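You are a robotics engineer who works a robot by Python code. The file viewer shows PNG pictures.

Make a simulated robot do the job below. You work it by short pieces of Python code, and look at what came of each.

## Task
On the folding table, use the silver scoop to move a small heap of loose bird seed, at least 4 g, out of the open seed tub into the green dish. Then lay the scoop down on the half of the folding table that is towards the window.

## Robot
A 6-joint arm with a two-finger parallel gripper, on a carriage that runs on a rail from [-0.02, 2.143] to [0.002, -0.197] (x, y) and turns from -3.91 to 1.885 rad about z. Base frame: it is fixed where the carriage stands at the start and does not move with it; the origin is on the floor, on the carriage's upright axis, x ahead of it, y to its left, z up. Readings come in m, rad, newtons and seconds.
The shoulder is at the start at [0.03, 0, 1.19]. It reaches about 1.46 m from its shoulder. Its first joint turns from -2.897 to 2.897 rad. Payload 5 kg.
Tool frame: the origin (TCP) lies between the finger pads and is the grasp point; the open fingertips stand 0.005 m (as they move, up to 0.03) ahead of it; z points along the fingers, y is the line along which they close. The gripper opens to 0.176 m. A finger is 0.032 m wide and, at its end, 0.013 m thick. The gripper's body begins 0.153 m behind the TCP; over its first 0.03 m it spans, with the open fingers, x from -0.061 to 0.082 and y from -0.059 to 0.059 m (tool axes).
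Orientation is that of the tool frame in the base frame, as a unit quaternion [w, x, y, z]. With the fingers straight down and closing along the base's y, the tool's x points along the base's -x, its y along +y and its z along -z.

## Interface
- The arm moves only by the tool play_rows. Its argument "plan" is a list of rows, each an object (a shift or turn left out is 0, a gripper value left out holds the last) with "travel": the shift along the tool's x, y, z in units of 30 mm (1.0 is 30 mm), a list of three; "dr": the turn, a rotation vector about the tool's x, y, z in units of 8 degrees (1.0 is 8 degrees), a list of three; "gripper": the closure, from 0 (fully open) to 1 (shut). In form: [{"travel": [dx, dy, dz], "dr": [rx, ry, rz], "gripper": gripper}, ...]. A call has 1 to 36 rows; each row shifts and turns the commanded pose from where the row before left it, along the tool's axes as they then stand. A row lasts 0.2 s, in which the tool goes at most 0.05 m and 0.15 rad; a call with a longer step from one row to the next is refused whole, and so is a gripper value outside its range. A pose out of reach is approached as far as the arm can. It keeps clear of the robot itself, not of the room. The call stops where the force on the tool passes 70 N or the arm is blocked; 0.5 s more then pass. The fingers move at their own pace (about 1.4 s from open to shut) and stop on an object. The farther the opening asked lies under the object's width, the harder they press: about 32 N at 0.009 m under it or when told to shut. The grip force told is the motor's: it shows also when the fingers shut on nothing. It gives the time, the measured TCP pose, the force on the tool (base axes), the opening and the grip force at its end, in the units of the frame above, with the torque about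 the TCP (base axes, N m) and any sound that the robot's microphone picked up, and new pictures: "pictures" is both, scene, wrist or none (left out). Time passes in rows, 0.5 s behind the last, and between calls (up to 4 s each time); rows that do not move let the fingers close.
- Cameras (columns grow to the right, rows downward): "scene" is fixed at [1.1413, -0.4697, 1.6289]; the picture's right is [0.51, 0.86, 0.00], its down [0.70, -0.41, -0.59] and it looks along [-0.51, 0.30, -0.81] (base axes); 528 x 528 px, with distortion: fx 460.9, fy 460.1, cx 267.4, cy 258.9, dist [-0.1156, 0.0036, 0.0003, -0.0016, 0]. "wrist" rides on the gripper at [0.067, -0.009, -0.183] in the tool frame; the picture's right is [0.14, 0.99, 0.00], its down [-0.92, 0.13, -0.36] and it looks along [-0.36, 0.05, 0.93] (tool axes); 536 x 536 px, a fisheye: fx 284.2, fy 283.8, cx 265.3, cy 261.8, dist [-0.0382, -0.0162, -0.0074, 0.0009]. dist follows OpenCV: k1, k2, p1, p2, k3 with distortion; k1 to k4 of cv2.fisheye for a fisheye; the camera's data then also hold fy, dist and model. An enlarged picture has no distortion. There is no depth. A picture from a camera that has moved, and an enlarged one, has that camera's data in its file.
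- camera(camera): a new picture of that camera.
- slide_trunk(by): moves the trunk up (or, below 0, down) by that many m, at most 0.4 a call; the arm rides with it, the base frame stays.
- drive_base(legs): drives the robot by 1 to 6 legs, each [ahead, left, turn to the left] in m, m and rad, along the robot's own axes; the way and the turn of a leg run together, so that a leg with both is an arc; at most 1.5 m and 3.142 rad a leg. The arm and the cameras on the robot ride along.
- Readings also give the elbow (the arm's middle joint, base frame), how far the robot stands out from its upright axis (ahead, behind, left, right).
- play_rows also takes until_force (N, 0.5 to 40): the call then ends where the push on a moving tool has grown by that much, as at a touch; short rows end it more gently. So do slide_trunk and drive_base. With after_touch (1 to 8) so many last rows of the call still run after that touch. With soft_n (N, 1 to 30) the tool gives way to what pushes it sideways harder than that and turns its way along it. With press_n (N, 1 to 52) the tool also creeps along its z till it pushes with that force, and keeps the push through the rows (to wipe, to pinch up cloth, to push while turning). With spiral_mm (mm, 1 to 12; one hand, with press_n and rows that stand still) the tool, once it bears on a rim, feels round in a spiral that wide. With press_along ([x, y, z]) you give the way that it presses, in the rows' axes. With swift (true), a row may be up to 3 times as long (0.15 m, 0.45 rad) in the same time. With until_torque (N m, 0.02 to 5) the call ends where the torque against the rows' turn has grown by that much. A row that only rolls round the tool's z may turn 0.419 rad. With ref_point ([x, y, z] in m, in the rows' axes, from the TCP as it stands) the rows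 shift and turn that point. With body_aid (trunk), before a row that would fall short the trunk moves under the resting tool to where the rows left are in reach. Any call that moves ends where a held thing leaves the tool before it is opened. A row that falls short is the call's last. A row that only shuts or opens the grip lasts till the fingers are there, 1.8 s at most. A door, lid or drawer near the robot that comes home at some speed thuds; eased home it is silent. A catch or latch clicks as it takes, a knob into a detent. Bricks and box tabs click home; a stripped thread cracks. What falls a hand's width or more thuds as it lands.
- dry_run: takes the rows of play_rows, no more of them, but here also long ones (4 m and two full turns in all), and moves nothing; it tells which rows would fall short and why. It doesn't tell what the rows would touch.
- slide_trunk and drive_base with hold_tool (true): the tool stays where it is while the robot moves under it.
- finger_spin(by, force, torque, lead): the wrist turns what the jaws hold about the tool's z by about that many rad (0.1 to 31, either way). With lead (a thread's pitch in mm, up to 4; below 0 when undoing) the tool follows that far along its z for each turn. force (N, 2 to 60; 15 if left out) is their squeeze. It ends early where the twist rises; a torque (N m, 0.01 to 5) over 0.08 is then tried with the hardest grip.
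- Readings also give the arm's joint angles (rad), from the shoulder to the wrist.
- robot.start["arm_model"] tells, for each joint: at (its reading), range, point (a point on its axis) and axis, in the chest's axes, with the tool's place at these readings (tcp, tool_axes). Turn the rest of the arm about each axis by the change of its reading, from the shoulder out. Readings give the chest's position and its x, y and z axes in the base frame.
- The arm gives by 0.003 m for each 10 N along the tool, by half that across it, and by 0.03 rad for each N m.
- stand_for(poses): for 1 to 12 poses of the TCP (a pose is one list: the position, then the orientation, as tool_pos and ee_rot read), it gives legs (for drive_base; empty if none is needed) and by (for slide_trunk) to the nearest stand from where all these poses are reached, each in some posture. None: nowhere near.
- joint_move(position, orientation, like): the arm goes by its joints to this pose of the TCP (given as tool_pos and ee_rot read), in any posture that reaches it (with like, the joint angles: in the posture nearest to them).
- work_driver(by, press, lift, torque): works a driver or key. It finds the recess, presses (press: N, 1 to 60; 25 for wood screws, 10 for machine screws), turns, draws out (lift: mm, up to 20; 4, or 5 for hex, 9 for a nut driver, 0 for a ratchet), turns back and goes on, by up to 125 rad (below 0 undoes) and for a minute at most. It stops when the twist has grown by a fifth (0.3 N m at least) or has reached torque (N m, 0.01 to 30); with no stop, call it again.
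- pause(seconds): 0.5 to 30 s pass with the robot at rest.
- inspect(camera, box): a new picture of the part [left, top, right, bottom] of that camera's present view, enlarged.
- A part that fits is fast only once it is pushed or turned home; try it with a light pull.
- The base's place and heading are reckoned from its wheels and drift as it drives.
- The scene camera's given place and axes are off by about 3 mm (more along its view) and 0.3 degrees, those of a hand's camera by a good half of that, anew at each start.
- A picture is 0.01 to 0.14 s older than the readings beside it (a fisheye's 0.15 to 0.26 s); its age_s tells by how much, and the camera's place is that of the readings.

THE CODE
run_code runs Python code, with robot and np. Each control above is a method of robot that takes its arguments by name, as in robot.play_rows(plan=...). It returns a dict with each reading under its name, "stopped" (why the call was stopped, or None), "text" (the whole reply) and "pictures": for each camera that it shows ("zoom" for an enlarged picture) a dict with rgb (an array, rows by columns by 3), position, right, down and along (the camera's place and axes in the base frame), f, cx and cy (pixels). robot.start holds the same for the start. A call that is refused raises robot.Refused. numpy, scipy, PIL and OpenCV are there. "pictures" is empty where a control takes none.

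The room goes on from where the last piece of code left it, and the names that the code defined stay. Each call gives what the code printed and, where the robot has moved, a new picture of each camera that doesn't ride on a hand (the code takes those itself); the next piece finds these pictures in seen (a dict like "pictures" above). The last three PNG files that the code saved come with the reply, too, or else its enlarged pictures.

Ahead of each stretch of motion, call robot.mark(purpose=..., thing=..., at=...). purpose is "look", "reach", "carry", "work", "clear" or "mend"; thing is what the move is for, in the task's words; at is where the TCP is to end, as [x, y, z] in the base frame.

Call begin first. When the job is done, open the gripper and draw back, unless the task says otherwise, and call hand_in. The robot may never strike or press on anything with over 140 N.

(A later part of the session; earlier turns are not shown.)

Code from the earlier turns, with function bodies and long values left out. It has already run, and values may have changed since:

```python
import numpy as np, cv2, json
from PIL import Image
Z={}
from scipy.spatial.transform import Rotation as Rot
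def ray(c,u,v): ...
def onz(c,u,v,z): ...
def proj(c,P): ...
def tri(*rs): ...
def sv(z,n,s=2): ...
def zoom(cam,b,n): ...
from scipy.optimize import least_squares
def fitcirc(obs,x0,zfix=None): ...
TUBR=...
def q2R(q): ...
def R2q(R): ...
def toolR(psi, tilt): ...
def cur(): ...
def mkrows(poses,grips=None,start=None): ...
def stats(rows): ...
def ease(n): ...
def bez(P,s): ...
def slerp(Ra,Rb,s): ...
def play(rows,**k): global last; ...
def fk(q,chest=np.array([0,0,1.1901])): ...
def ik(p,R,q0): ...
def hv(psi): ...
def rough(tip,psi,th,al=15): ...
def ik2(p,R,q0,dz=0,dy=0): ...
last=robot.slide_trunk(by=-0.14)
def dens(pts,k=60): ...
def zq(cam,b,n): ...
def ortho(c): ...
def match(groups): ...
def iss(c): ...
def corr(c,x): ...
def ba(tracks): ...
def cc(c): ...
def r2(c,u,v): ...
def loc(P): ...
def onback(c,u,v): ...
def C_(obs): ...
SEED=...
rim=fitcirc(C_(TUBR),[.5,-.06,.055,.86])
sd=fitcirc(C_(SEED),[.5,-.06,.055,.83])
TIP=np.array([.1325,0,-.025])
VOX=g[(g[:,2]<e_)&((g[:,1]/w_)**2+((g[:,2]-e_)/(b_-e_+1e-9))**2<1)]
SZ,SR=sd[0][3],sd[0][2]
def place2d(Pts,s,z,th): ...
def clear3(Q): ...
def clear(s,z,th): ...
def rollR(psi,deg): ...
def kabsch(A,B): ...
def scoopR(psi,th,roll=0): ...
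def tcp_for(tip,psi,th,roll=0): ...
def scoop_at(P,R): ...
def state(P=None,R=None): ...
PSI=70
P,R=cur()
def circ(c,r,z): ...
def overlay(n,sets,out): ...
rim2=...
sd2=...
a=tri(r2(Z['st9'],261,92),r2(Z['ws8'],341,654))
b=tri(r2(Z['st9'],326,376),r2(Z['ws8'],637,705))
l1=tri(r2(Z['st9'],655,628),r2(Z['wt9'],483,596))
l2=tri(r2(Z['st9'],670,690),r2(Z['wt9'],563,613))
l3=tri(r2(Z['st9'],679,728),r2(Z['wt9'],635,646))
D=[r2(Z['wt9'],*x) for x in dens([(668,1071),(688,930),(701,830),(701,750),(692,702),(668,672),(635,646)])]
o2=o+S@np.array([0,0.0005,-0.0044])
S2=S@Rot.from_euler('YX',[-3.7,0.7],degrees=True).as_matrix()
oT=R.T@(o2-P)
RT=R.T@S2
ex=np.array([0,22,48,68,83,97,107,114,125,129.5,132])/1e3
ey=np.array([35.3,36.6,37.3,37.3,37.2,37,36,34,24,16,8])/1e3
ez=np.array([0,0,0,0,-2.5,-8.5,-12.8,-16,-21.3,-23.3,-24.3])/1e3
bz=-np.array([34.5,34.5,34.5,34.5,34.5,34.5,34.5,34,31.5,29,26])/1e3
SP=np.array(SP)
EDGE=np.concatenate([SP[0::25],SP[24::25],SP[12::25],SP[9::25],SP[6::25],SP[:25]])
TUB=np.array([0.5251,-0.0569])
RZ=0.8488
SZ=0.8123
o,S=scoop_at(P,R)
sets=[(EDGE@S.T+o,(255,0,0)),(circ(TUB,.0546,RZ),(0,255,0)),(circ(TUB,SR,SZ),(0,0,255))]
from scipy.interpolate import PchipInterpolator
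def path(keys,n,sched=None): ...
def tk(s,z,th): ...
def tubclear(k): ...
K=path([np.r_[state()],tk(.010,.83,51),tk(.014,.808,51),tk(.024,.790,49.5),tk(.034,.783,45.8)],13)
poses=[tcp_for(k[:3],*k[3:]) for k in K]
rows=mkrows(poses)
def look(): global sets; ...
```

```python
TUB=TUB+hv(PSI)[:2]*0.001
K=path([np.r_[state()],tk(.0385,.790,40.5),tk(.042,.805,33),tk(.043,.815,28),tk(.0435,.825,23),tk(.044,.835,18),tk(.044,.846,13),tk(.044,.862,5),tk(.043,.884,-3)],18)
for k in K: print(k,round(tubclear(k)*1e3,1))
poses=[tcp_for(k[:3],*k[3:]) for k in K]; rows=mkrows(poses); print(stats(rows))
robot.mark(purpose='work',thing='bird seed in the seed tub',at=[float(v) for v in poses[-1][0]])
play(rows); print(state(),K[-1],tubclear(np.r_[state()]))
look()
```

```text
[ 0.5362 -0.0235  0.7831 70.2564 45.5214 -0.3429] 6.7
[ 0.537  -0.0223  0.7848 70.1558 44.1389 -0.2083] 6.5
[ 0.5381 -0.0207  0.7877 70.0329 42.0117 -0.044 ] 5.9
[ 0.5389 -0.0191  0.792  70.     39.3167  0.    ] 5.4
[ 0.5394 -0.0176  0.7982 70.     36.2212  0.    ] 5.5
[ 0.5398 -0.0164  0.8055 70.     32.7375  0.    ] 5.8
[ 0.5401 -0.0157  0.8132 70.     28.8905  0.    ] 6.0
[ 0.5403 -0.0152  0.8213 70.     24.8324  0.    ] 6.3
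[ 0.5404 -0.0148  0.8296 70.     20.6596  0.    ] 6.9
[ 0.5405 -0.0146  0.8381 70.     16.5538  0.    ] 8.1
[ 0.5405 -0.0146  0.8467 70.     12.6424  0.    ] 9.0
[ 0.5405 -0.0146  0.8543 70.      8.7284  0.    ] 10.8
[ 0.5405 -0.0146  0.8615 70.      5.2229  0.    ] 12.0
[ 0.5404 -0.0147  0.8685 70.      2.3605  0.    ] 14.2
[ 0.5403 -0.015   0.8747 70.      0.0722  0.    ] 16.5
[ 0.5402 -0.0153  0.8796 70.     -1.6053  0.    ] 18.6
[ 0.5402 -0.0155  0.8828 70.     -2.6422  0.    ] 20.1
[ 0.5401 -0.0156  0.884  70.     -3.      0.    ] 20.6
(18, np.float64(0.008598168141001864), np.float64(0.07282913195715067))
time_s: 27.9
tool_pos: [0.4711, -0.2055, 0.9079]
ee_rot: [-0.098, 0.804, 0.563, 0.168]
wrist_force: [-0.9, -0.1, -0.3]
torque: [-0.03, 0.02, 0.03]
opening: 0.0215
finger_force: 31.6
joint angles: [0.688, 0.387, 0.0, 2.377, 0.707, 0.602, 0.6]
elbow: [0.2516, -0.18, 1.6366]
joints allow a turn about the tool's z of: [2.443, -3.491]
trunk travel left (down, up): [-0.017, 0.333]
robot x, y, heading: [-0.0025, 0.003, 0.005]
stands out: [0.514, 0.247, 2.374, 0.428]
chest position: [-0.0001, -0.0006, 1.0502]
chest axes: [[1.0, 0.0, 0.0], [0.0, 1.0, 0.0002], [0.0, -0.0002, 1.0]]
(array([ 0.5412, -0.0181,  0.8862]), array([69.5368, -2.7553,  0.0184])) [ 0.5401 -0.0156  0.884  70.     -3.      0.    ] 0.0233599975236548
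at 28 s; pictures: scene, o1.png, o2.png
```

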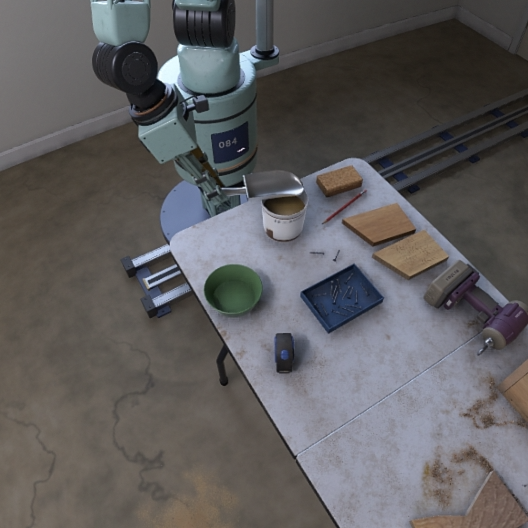

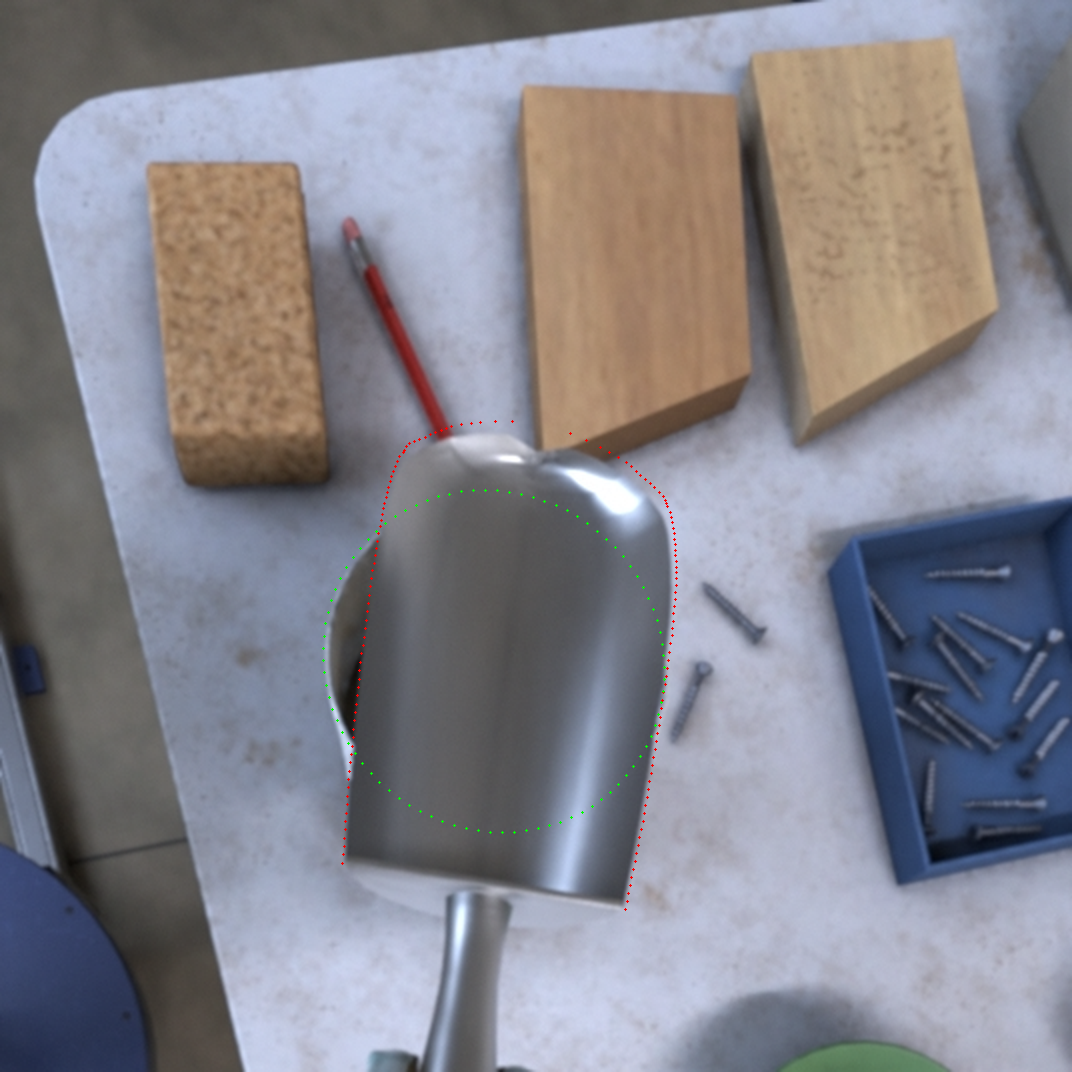

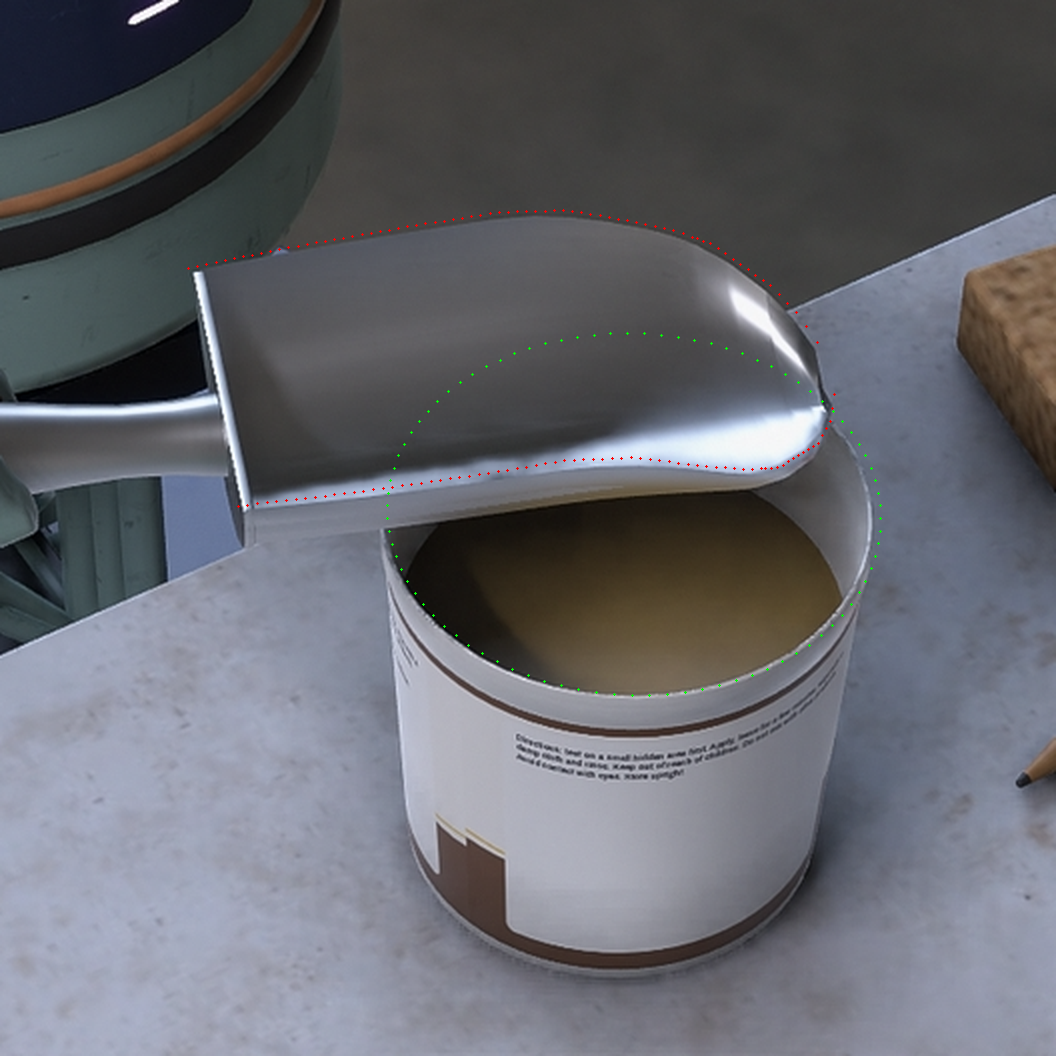

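```python
zoom('scene',[245,170,325,250],'tub2'); zoom('wrist',[215,45,350,190],'wsc')
A=Z['tub']['rgb'].astype(float);B=Z['tub2']['rgb'].astype(float)
for v in (205,215,225,235):
    for im in (A,B):
        row=im[v,355:400,2]; mid=(row[:3].mean()+row[-6:].max())/2; i=np.argmax(row>mid); print(v,355+i-1+(mid-row[i-1])/(row[i]-row[i-1]),end=' | ')
    print()
Image.fromarray(np.clip(128+2*(B-A),0,255).astype('u1')).resize((1056,1056)).save('diff.png')
```

```text
205 376.4429824561403 | 205 376.7931034482759 | 
215 383.5047619047619 | 215 383.69607843137254 | 
225 389.02150537634407 | 225 389.0977011494253 | 
235 393.0900900900901 | 235 393.10648148148147 |
at 28 s; pictures: tub2.png, wsc.png, diff.png
```

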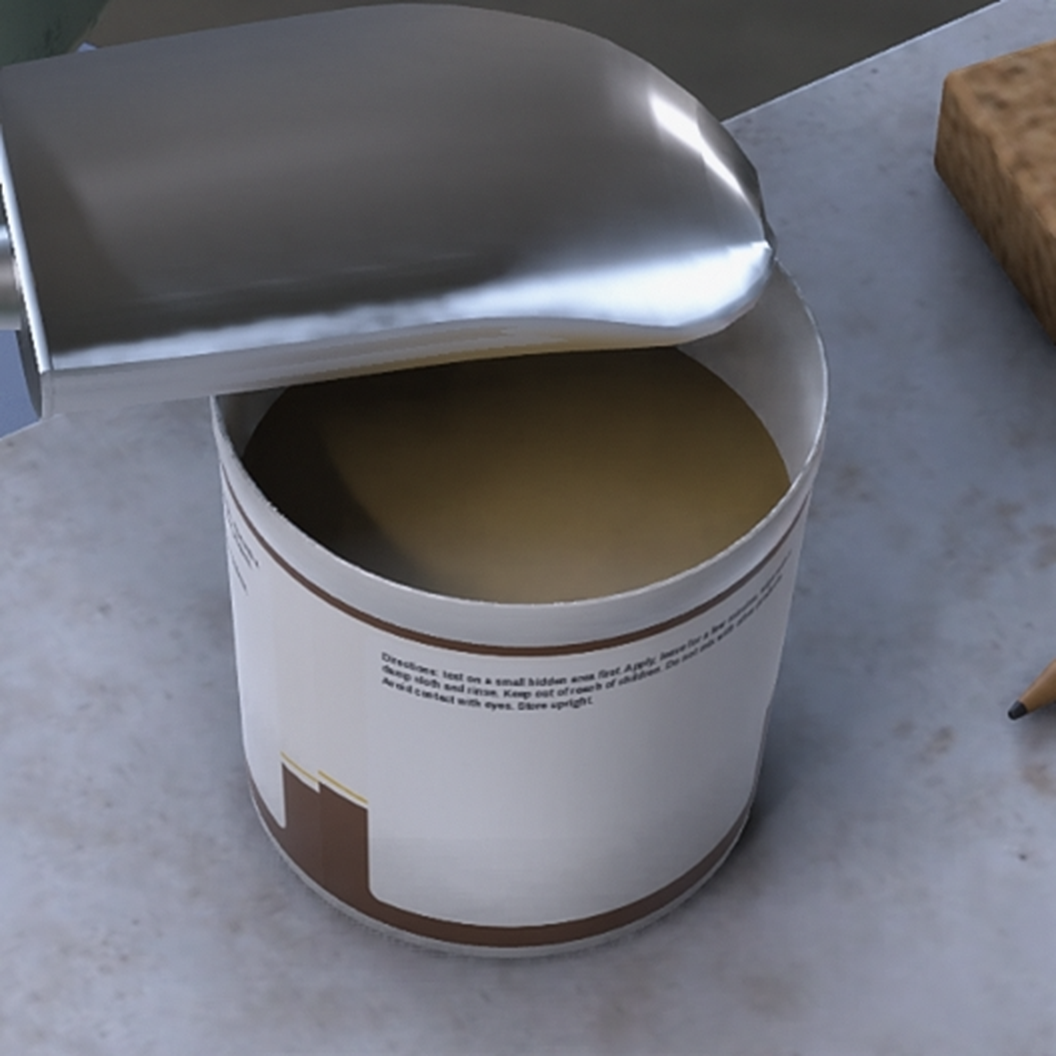

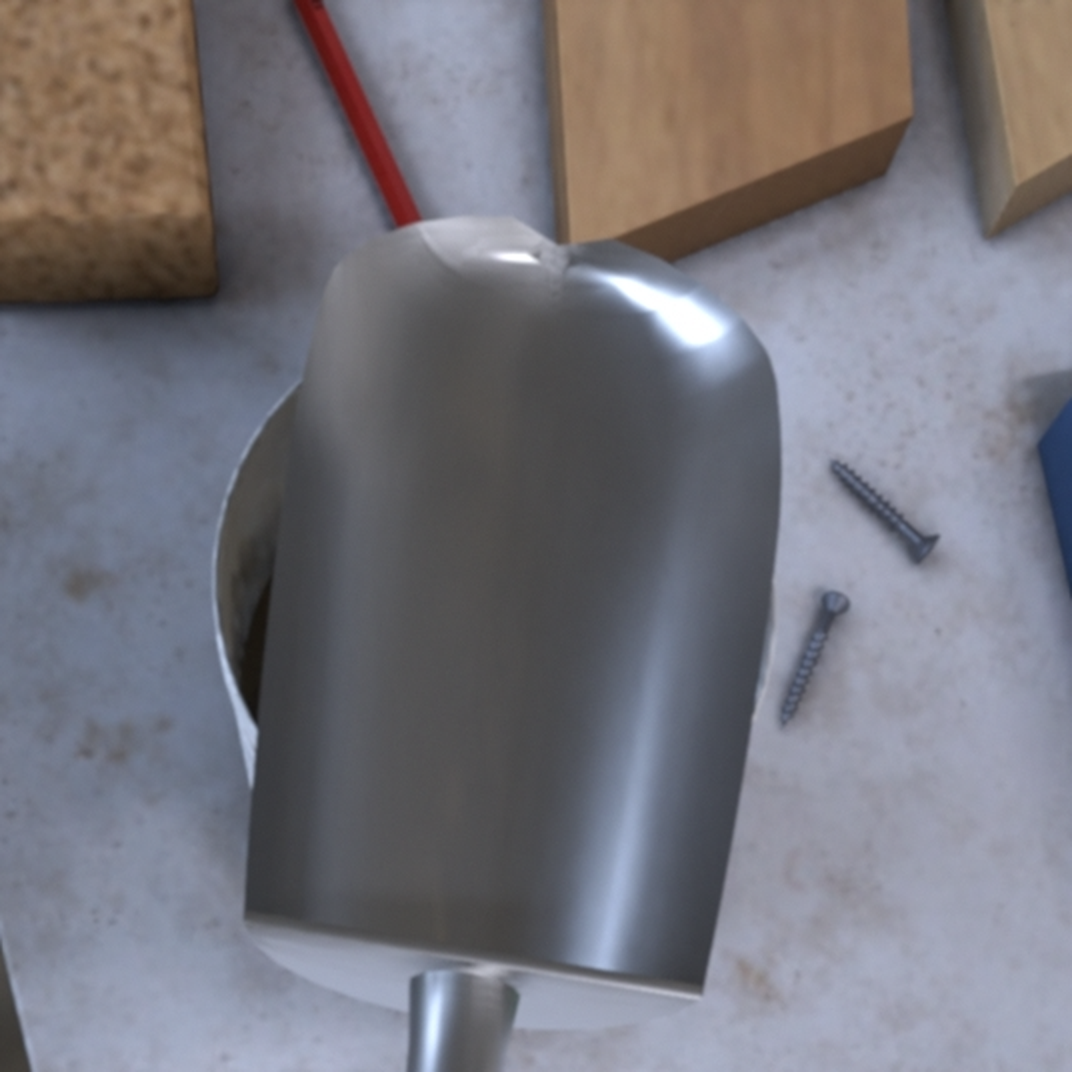

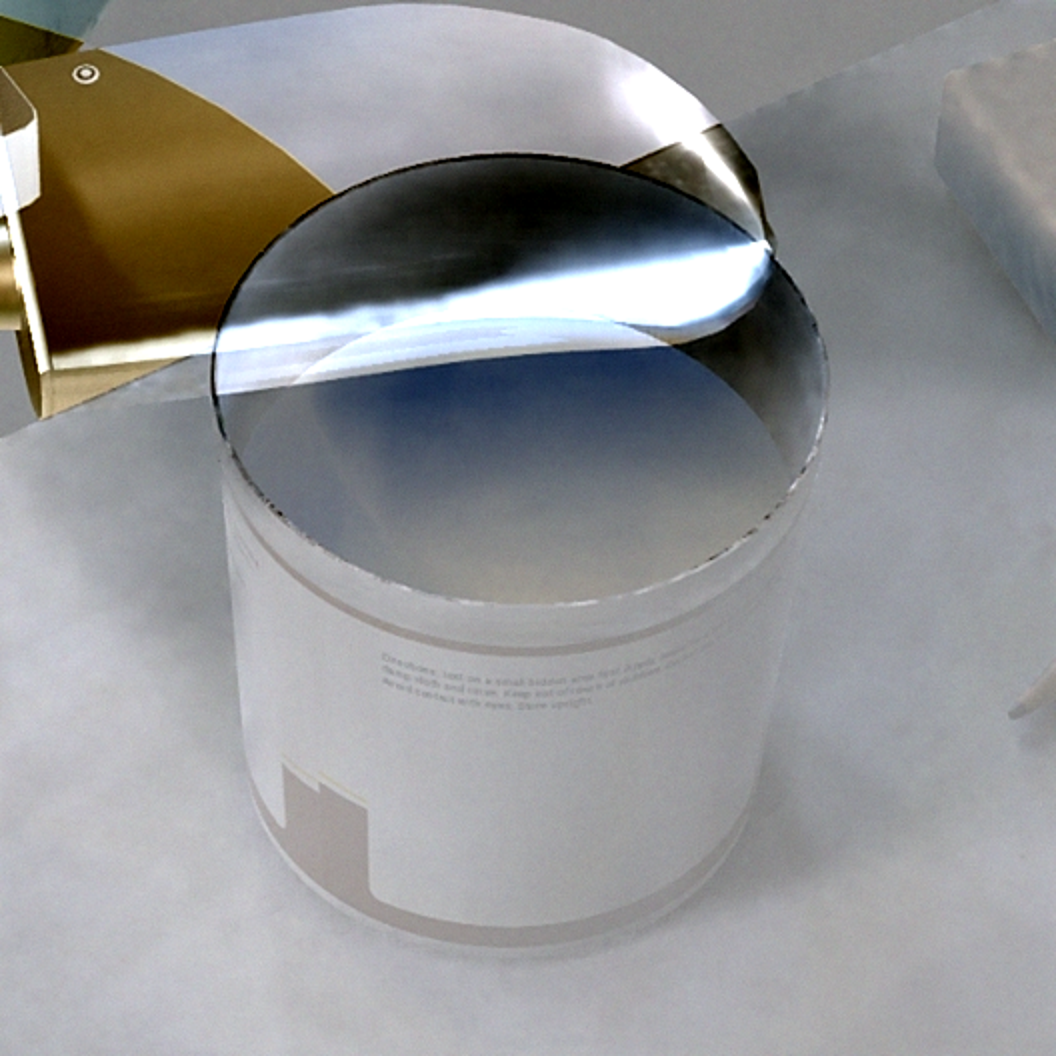

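```python
import glob
fs=sorted(glob.glob('*_zoom.png')); print(fs[-8:])
A=np.array(Image.open(fs[-5]).convert('RGB')).astype(float);B=np.array(Image.open(fs[-3]).convert('RGB')).astype(float)
print(A.shape,B.shape)
for v in (255,265,275,285):
    for im in (A,B):
        row=im[v,380:425,2]; g_=np.diff(row); i=np.argmax(g_); print(v,round(380+i+.5*(g_[i-1]-g_[i+1])/(g_[i-1]-2*g_[i]+g_[i+1]),2),end=' | ')
    print()
Image.open(fs[-5]).crop((150,120,450,420)).resize((1050,1050),Image.LANCZOS).point(lambda x:255*(x/255)**.6).save('d1.png')
Image.open(fs[-6]).crop((130,140,400,410)).resize((1080,1080),Image.LANCZOS).point(lambda x:255*(x/255)**.6).save('d2.png')
```

```text
[]
Traceback (most recent call last):
  File "code30", line 4, in <module>
    A=np.array(Image.open(fs[-5]).convert('RGB')).astype(float);B=np.array(Image.open(fs[-3]).convert('RGB')).astype(float)
                          ~~^^^^
IndexError: list index out of range
at 28 s; pictures: none, as the robot has not moved
```

```python
import os
print(os.getcwd(),sorted(os.listdir('.')))
```

```text
/workdir/runs/start0 ['.link', '.mark', '.new', '.shown', 'a.png', 'b.png', 'c.png', 'diff.png', 'dish.png', 'now.json', 'o1.png', 'o2.png', 'o3.png', 'pics', 'printed.txt', 's0.png', 'scoop.png', 'ss2.png', 'ss4.png', 'ss5.png', 'ss7.png', 'ss8.png', 'tub.png', 'tub2.png', 'w0.png', 'w1.png', 'w2.png', 'w3.png', 'w4.png', 'wdish.png', 'ws2.png', 'ws3.png', 'ws4.png', 'ws5.png', 'ws6.png', 'ws7.png', 'ws8.png', 'wsc.png', 'wscoop.png', 'wtub.png']
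at 28 s; pictures: none, as the robot has not moved
```

```python
fs=sorted(glob.glob('pics/*_zoom.png')); print(fs[-8:])
A=np.array(Image.open(fs[-5]).convert('RGB')).astype(float);B=np.array(Image.open(fs[-3]).convert('RGB')).astype(float)
print(A.shape,B.shape)
for v in (255,265,275,285):
    for im in (A,B):
        row=im[v,380:425,2]; g_=np.diff(row); i=np.argmax(g_[1:-1])+1; print(v,round(380+i+.5*(g_[i-1]-g_[i+1])/(g_[i-1]-2*g_[i]+g_[i+1]),2),end=' | ')
    print()
Image.open(fs[-5]).convert('RGB').crop((150,120,450,420)).resize((1050,1050),Image.LANCZOS).point(lambda x:255*(x/255)**.6).save('d1.png')
Image.open(fs[-6]).convert('RGB').crop((130,140,400,410)).resize((1080,1080),Image.LANCZOS).point(lambda x:255*(x/255)**.6).save('d2.png')
```

```text
['pics/052_zoom.png', 'pics/053_zoom.png', 'pics/055_zoom.png', 'pics/056_zoom.png', 'pics/059_zoom.png', 'pics/060_zoom.png', 'pics/062_zoom.png', 'pics/063_zoom.png']
(528, 528, 3) (528, 528, 3)
255 389.62 | 255 389.79 | 
265 400.86 | 265 400.83 | 
275 409.01 | 275 409.02 | 
285 414.89 | 285 414.87 |
at 28 s; pictures: d1.png, d2.png
```

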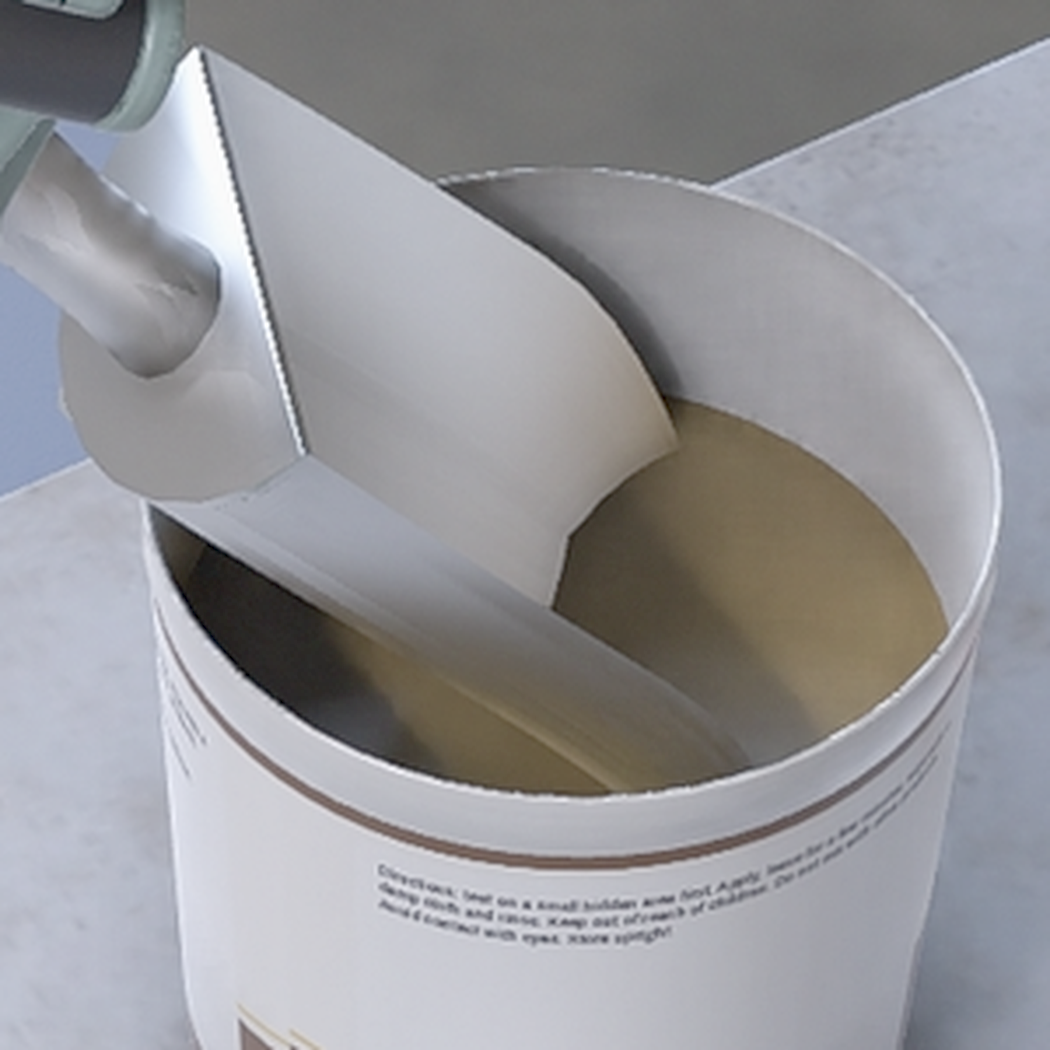

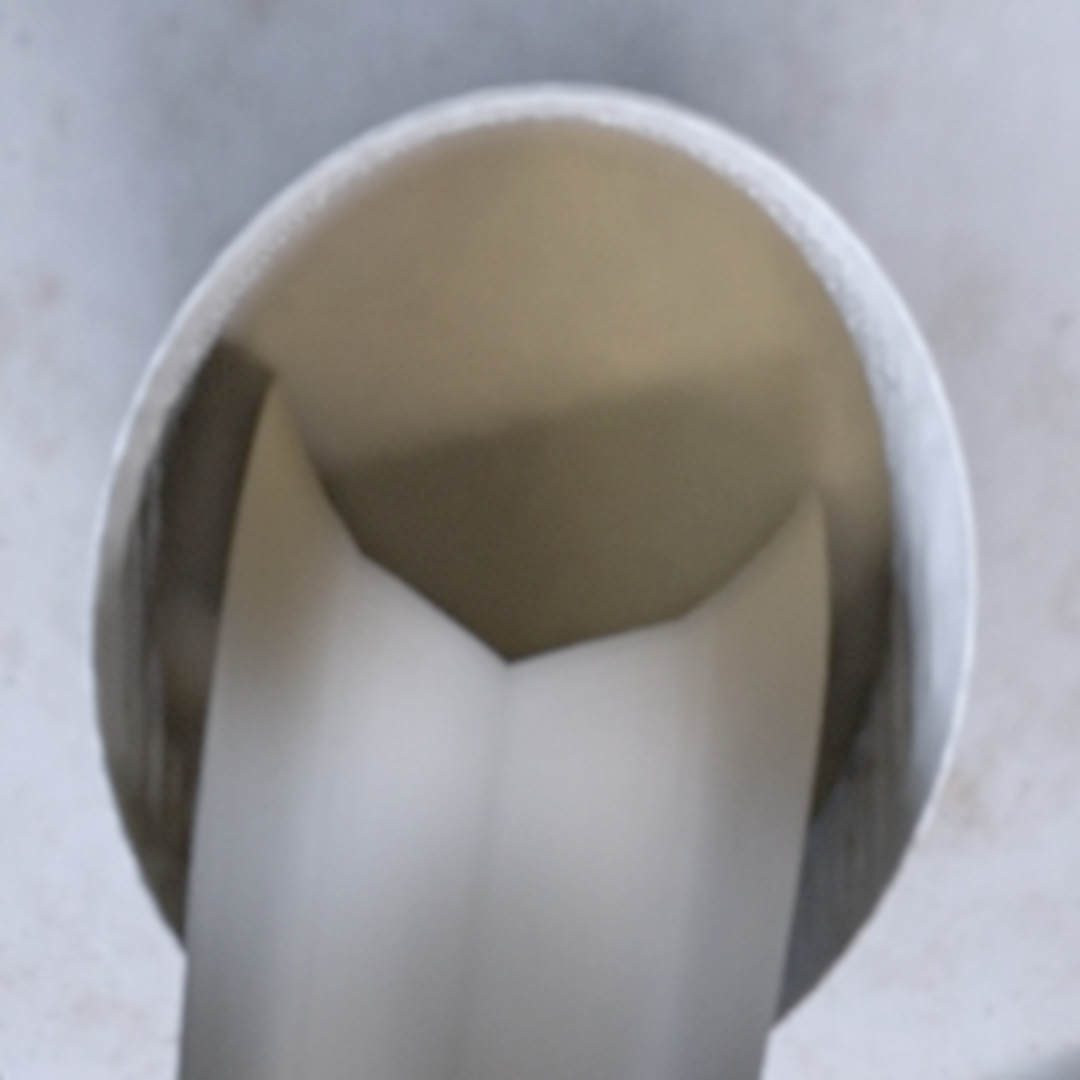

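```python
LOB=np.array([S2.T@(l1[0]-o2),S2.T@(l2[0]-o2)]); 
# reference residuals from the picture where the model was fitted
ref=proj(cc(Z['wt9']),LOB@S2.T+o2)*2+.5-np.array([[483,596],[563,613]]); print(LOB,ref)
def refit(n,uv):
    global oT,RT
    P,R=cur(); piv=np.array([0,0,.012])
    def m(a):
        Q=Rot.from_rotvec([0,a[0],0]).as_matrix(); return piv+Q@(oT-piv),Q@RT
    def f(a):
        o_,R_=m(a); return (proj(cc(Z[n]),LOB@(R@R_).T+P+R@o_)*2+.5-np.array(uv)-ref)[:,1]
    s=least_squares(f,[0.]); print('slip deg',np.degrees(s.x),s.fun); oT,RT=m(s.x)
refit('wsc',[[510,217],[612,241]]); print(state())
bz=-np.array([33.5,33,33,33.3,33.7,34,33.7,33,30.5,28,26])/1e3
SP=[]
for x in np.r_[np.linspace(0,.11,56),np.linspace(.111,.132,16)]:
    w_,e_,b_=[np.interp(x,ex,a) for a in(ey,ez,bz)]
    for t in np.linspace(-np.pi/2,np.pi/2,25): SP.append([x,w_*np.sin(t),e_+(b_-e_)*np.cos(t)])
SP=np.array(SP)
FL={}
for z in (.758,.762,.77,.78,.79,.80,.81,.82,.83,.84):
    for th in np.arange(5,66,.5):
        c,s=max((clear(s,z,th),s) for s in np.arange(0.025,.052,.0005))
        if c>.003: FL[z]=(s,z,th); print(z,th,round(s,4),round(c,4),place2d(np.array([[.066,0,-.031]]),s,z,th)); break
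for z,th in [(.83,62),(.81,66),(.79,66),(.775,64),(.765,60),(.76,56)]:
    ok=[s for s in np.arange(-.04,.05,.001) if clear(s,z,th)>.007]; print(z,th,ok[0],ok[-1])
def level(n=None):
    im=zq('scene',[245,170,325,250],'lv')['rgb'].astype(float); A=Z['tub']['rgb'].astype(float); o=[]
    for v in (195,205,215,225,235):
        e=[]
        for I in (A,im):
            row=I[v,345:402,2]; g_=np.diff(row); i=np.argmax(g_[1:-1])+1; e.append(i+.5*(g_[i-1]-g_[i+1])/(g_[i-1]-2*g_[i]+g_[i+1]))
        o.append(e[1]-e[0])
    print('edge shift px',np.round(o,2)); return np.array(o)
level();
```

```text
[[ 0.1304  0.0086 -0.0243]
 [ 0.1296 -0.0081 -0.024 ]] [[-1.1059  2.3019]
 [-2.218   4.4248]]
slip deg [-0.7936] [ 1.3872 -1.4233]
(array([ 0.5413, -0.0182,  0.8835]), array([69.5118, -1.9621,  0.0167]))
0.758 50.5 0.0365 0.0034 [[-0.0104  0.      0.8055]]
0.762 49.0 0.0375 0.0034 [[-0.0107  0.      0.8083]]
0.77 45.5 0.0395 0.003 [[-0.0114  0.      0.8132]]
0.78 41.5 0.0415 0.0032 [[-0.0123  0.      0.8196]]
0.79 37.0 0.0435 0.0033 [[-0.0132  0.      0.8252]]
0.8 32.0 0.0455 0.0032 [[-0.0141  0.      0.8302]]
0.81 27.0 0.047 0.0031 [[-0.015   0.      0.8348]]
0.82 22.0 0.048 0.0033 [[-0.0159  0.      0.8393]]
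0.83 16.5 0.049 0.0032 [[-0.0165  0.      0.8431]]
0.84 11.0 0.0495 0.003 [[-0.0169  0.      0.8468]]
0.83 62 -0.024999999999999988 0.03200000000000006
0.81 66 -0.018999999999999982 0.02700000000000006
0.79 66 -0.009999999999999974 0.025000000000000057
0.775 64 3.469446951953614e-17 0.025000000000000057
0.765 60 0.013000000000000046 0.02700000000000006
0.76 56 0.025000000000000057 0.02800000000000006
edge shift px [-0.01 -0.01 -0.05 -0.   -0.03]
at 28 s; pictures: 064_zoom.png
```

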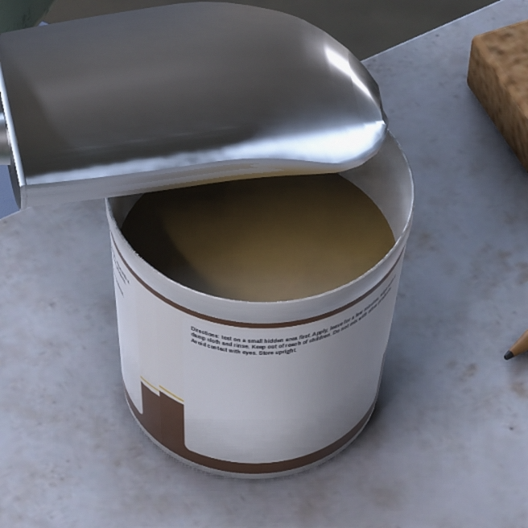

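```python
K=path([np.r_[state()],tk(.025,.868,25),tk(0,.842,51),tk(-.006,.812,62),tk(.004,.783,62),tk(.019,.766,57.5),tk(.0335,.7615,51.5)],26)
print([round(tubclear(k)*1e3,1) for k in K])
poses=[tcp_for(k[:3],*k[3:]) for k in K]; rows=mkrows(poses); print(stats(rows))
qq=np.array(last['joint angles'])
for P,R in poses[::3]: qq,e=ik2(P,R,qq,-.14); print(qq)
robot.mark(purpose='mend',thing='bird seed in the seed tub',at=[float(v) for v in poses[-1][0]])
play(rows); print(state(),K[-1],tubclear(np.r_[state()]))
look(); level();
```

```text
[np.float64(24.1), np.float64(25.7), np.float64(28.1), np.float64(31.0), np.float64(34.1), np.float64(33.9), np.float64(33.6), np.float64(33.5), np.float64(33.3), np.float64(32.8), np.float64(32.2), np.float64(29.6), np.float64(26.1), np.float64(22.3), np.float64(18.9), np.float64(16.2), np.float64(14.9), np.float64(12.4), np.float64(11.9), np.float64(11.0), np.float64(9.2), np.float64(8.3), np.float64(7.2), np.float64(6.2), np.float64(5.7), np.float64(5.4)]
(26, np.float64(0.014074556176203875), np.float64(0.09309298688218347))
[ 0.6865  0.3806 -0.      2.3734  0.6917  0.6041  0.6159]
[0.6209 0.3223 0.     2.3712 0.5365 0.5603 0.8213]
[0.4766 0.2398 0.     2.3602 0.1626 0.5289 1.2916]
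[ 0.266   0.1943  0.      2.336  -0.3083  0.6198  1.8896]
[ 0.0415  0.2285 -0.      2.3005 -0.613   0.829   2.3271]
[-0.1458  0.3447 -0.      2.2637 -0.7455  1.0314  2.5986]
[-0.1766  0.4149 -0.      2.2744 -0.7722  1.0033  2.6825]
[-0.1364  0.4134  0.      2.3035 -0.761   0.8845  2.663 ]
[-0.0933  0.396   0.      2.3243 -0.7408  0.7994  2.6176]
time_s: 33.4
tool_pos: [0.5007, -0.1172, 0.9355]
ee_rot: [0.162, 0.783, 0.562, -0.21]
wrist_force: [0.1, 0.0, -0.9]
torque: [0.04, -0.08, 0.01]
opening: 0.0215
finger_force: 31.1
joint angles: [-0.089, 0.394, 0.0, 2.33, -0.737, 0.784, 2.611]
elbow: [0.3172, 0.0264, 1.634]
joints allow a turn about the tool's z of: [0.349, -5.585]
trunk travel left (down, up): [-0.017, 0.333]
robot x, y, heading: [-0.0025, 0.003, 0.005]
stands out: [0.623, 0.247, 2.374, 0.428]
chest position: [-0.0003, -0.0006, 1.0503]
chest axes: [[1.0, 0.0, 0.0002], [0.0, 1.0, 0.0002], [-0.0002, -0.0002, 1.0]]
(array([ 0.5352, -0.0227,  0.761 ]), array([70.0479, 51.1304, -0.0375])) [ 0.5369 -0.0245  0.7615 70.     51.5     0.    ] 0.0031296720670919223
edge shift px [2.23 1.53 1.71 1.58 1.34]
at 34 s; pictures: scene, o1.png, o2.png
```

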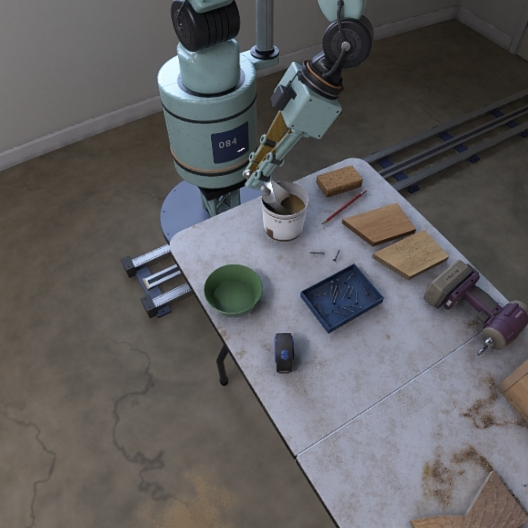

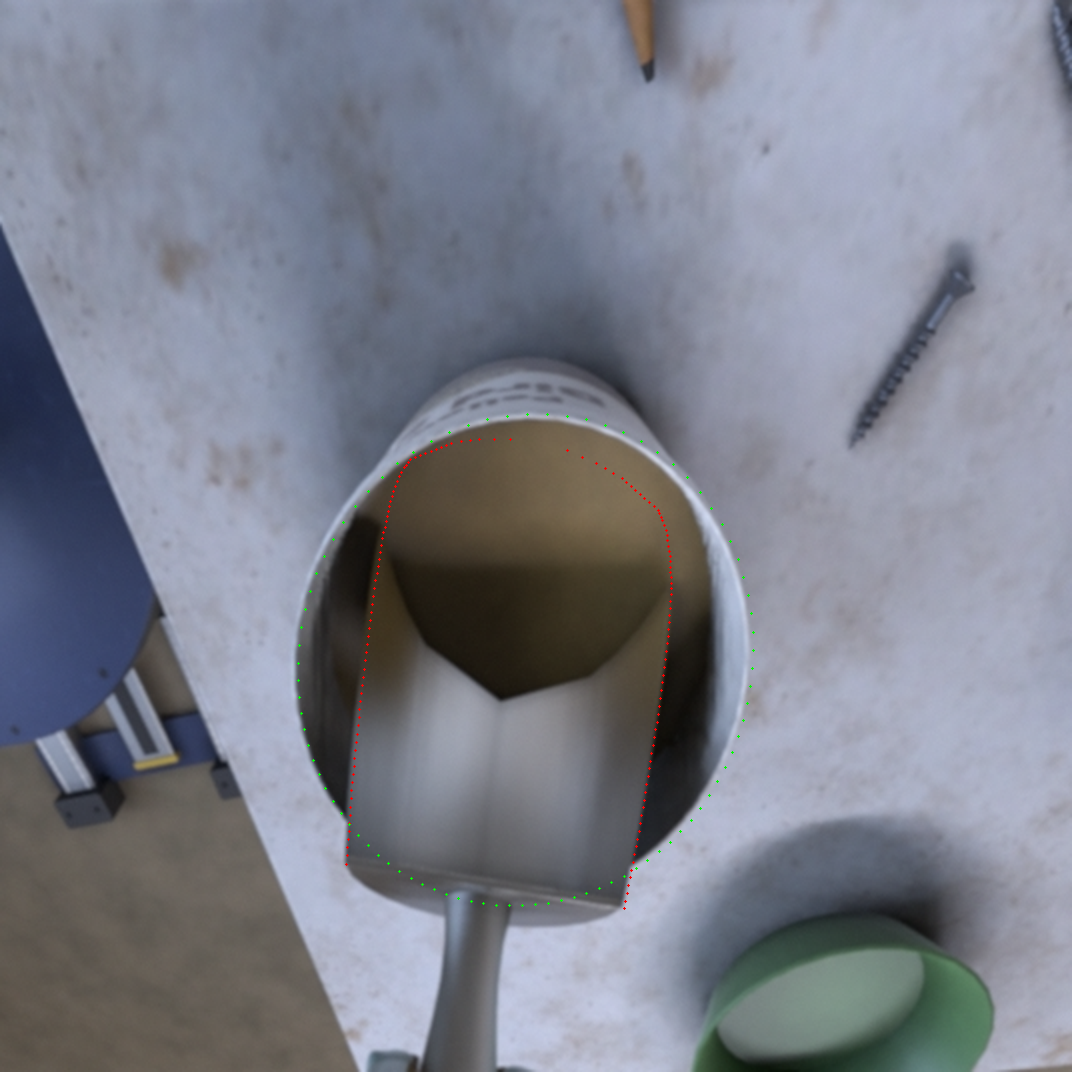

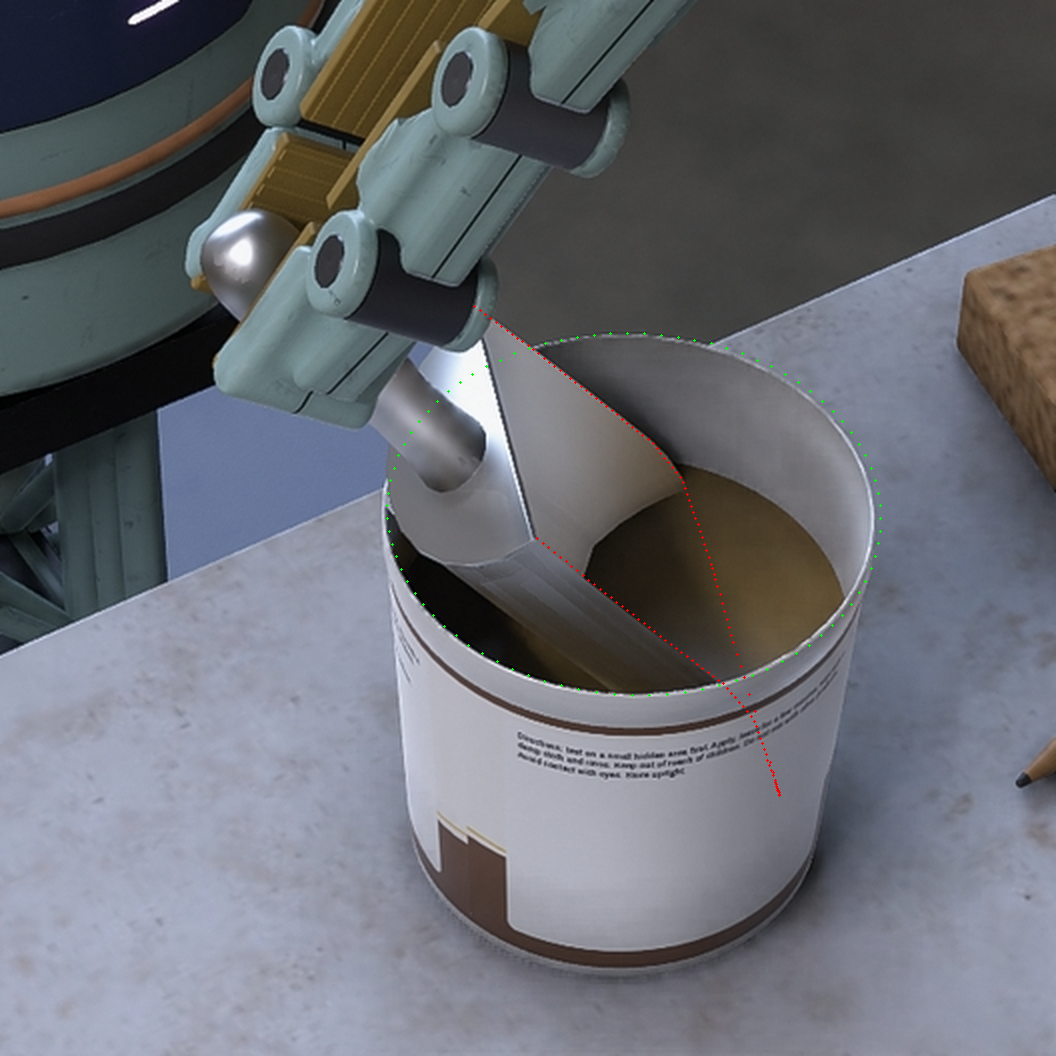

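```python
def level():
    im=zq('scene',[245,170,325,250],'lv')['rgb']; A=Z['tub']['rgb']
    def sh(y0,y1,x0,x1):
        T=cv2.cvtColor(A[y0:y1,x0:x1],cv2.COLOR_RGB2GRAY);m=25
        C=cv2.matchTemplate(cv2.cvtColor(im[y0-m:y1+m,x0-m:x1+m],cv2.COLOR_RGB2GRAY),T,cv2.TM_CCOEFF_NORMED);_,mx,_,(a,b)=cv2.minMaxLoc(C)
        return np.array([a-m+.5*(C[b,a-1]-C[b,a+1])/(C[b,a-1]-2*mx+C[b,a+1]),b-m+.5*(C[b-1,a]-C[b+1,a])/(C[b-1,a]-2*mx+C[b+1,a])])
    s1=sh(322,360,185,300); s2=sh(370,470,135,220); o=[]
    for v in (195,205,215,225,235):
        e=[]
        for I in (A,im):
            row=I[v,345:404,2].astype(float); g_=np.diff(row); i=np.argmax(g_[1:-1])+1; e.append(i+.5*(g_[i-1]-g_[i+1])/(g_[i-1]-2*g_[i]+g_[i+1]))
        o.append(e[1]-e[0])
    print('tub shift px top',s1,'bottom',s2,'seed edge shift px',np.round(o,2))
level()
Image.fromarray(np.clip(128+2*(Z['lv']['rgb'].astype(int)-Z['tub']['rgb']),0,255).astype('u1')).resize((1056,1056)).save('diff.png')
```

```text
tub shift px top [ 0.8226 -1.0141] bottom [ 1.0577 -1.1486] seed edge shift px [2.32 1.51 1.67 1.58 1.36]
at 34 s; pictures: diff.png
```

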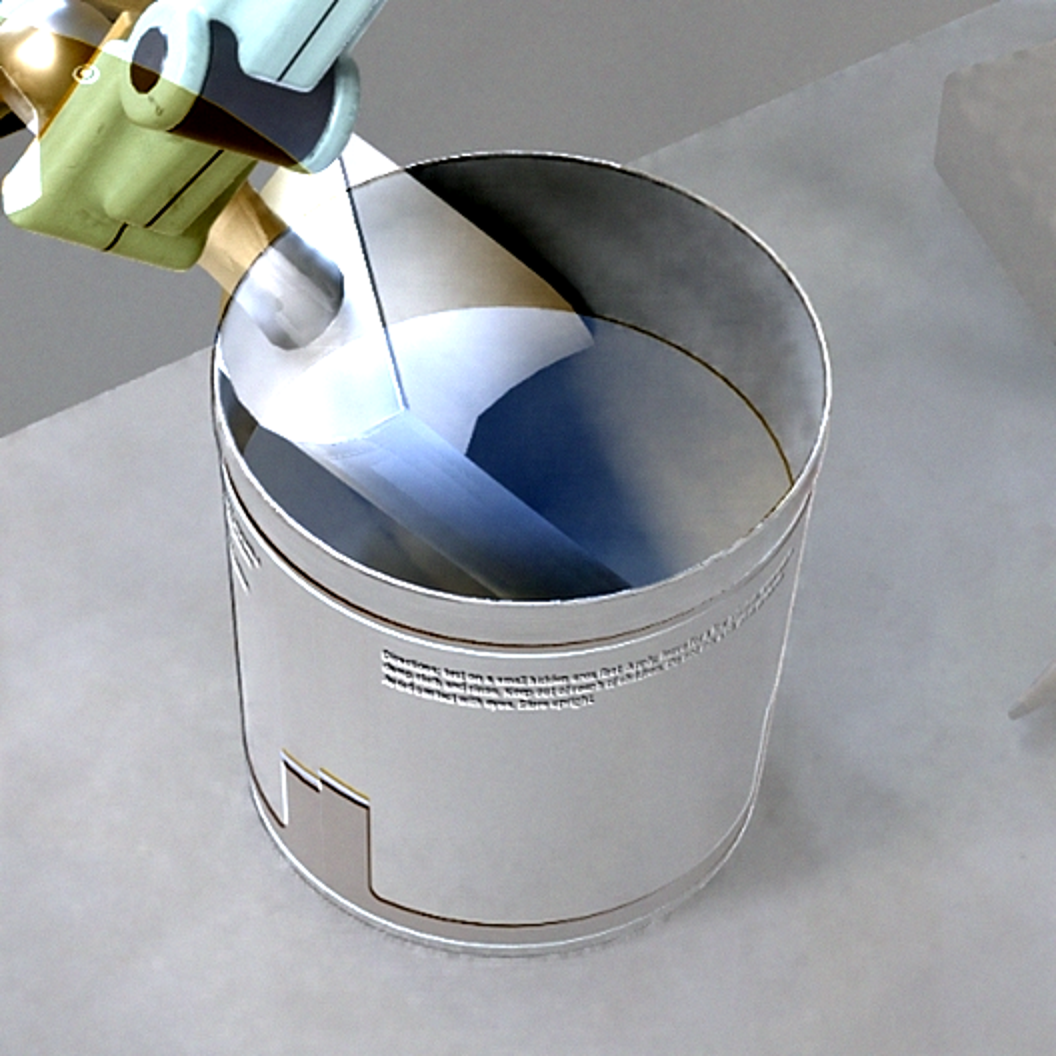

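```python
TUB=TUB+np.array([-0.0007,0.0003])
K=path([np.r_[state()],tk(.0375,.770,46.5),tk(.040,.78,42.3),tk(.0425,.79,37.5),tk(.0445,.80,32.5)],9)
print([round(float(tubclear(k))*1e3,1) for k in K])
poses=[tcp_for(k[:3],*k[3:]) for k in K]; rows=mkrows(poses); print(stats(rows))
robot.mark(purpose='work',thing='bird seed in the seed tub',at=[float(v) for v in poses[-1][0]])
play(rows); print(state(),K[-1],tubclear(np.r_[state()]))
look(); level();
```

```text
[3.9, 4.1, 3.6, 3.8, 3.9, 3.8, 3.7, 3.6, 3.5]
(9, np.float64(0.006548288769216055), np.float64(0.05275784689594014))
time_s: 36.1
tool_pos: [0.4894, -0.1552, 0.9316]
ee_rot: [0.071, 0.81, 0.577, -0.082]
wrist_force: [0.3, -0.3, -1.2]
torque: [-0.01, 0.03, 0.04]
opening: 0.0215
finger_force: 31.7
joint angles: [0.178, 0.297, 0.0, 2.382, -0.449, 0.515, 2.122]
elbow: [0.2589, -0.0406, 1.6605]
joints allow a turn about the tool's z of: [0.873, -5.061]
trunk travel left (down, up): [-0.017, 0.333]
robot x, y, heading: [-0.0025, 0.003, 0.005]
stands out: [0.57, 0.247, 2.374, 0.428]
chest position: [-0.0001, -0.0005, 1.0502]
chest axes: [[1.0, 0.0, 0.0], [0.0, 1.0, 0.0001], [0.0, -0.0001, 1.0]]
(array([ 0.5407, -0.0138,  0.7976]), array([70.0698, 32.7727,  0.304 ])) [ 0.54   -0.0138  0.8    70.     32.5     0.    ] 0.002211598919135184
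tub shift px top [ 0.9927 -1.5776] bottom [ 1.0887 -1.8907] seed edge shift px [2.82 2.48 2.37 2.46 7.67]
at 36 s; pictures: scene, o1.png, o2.png
```

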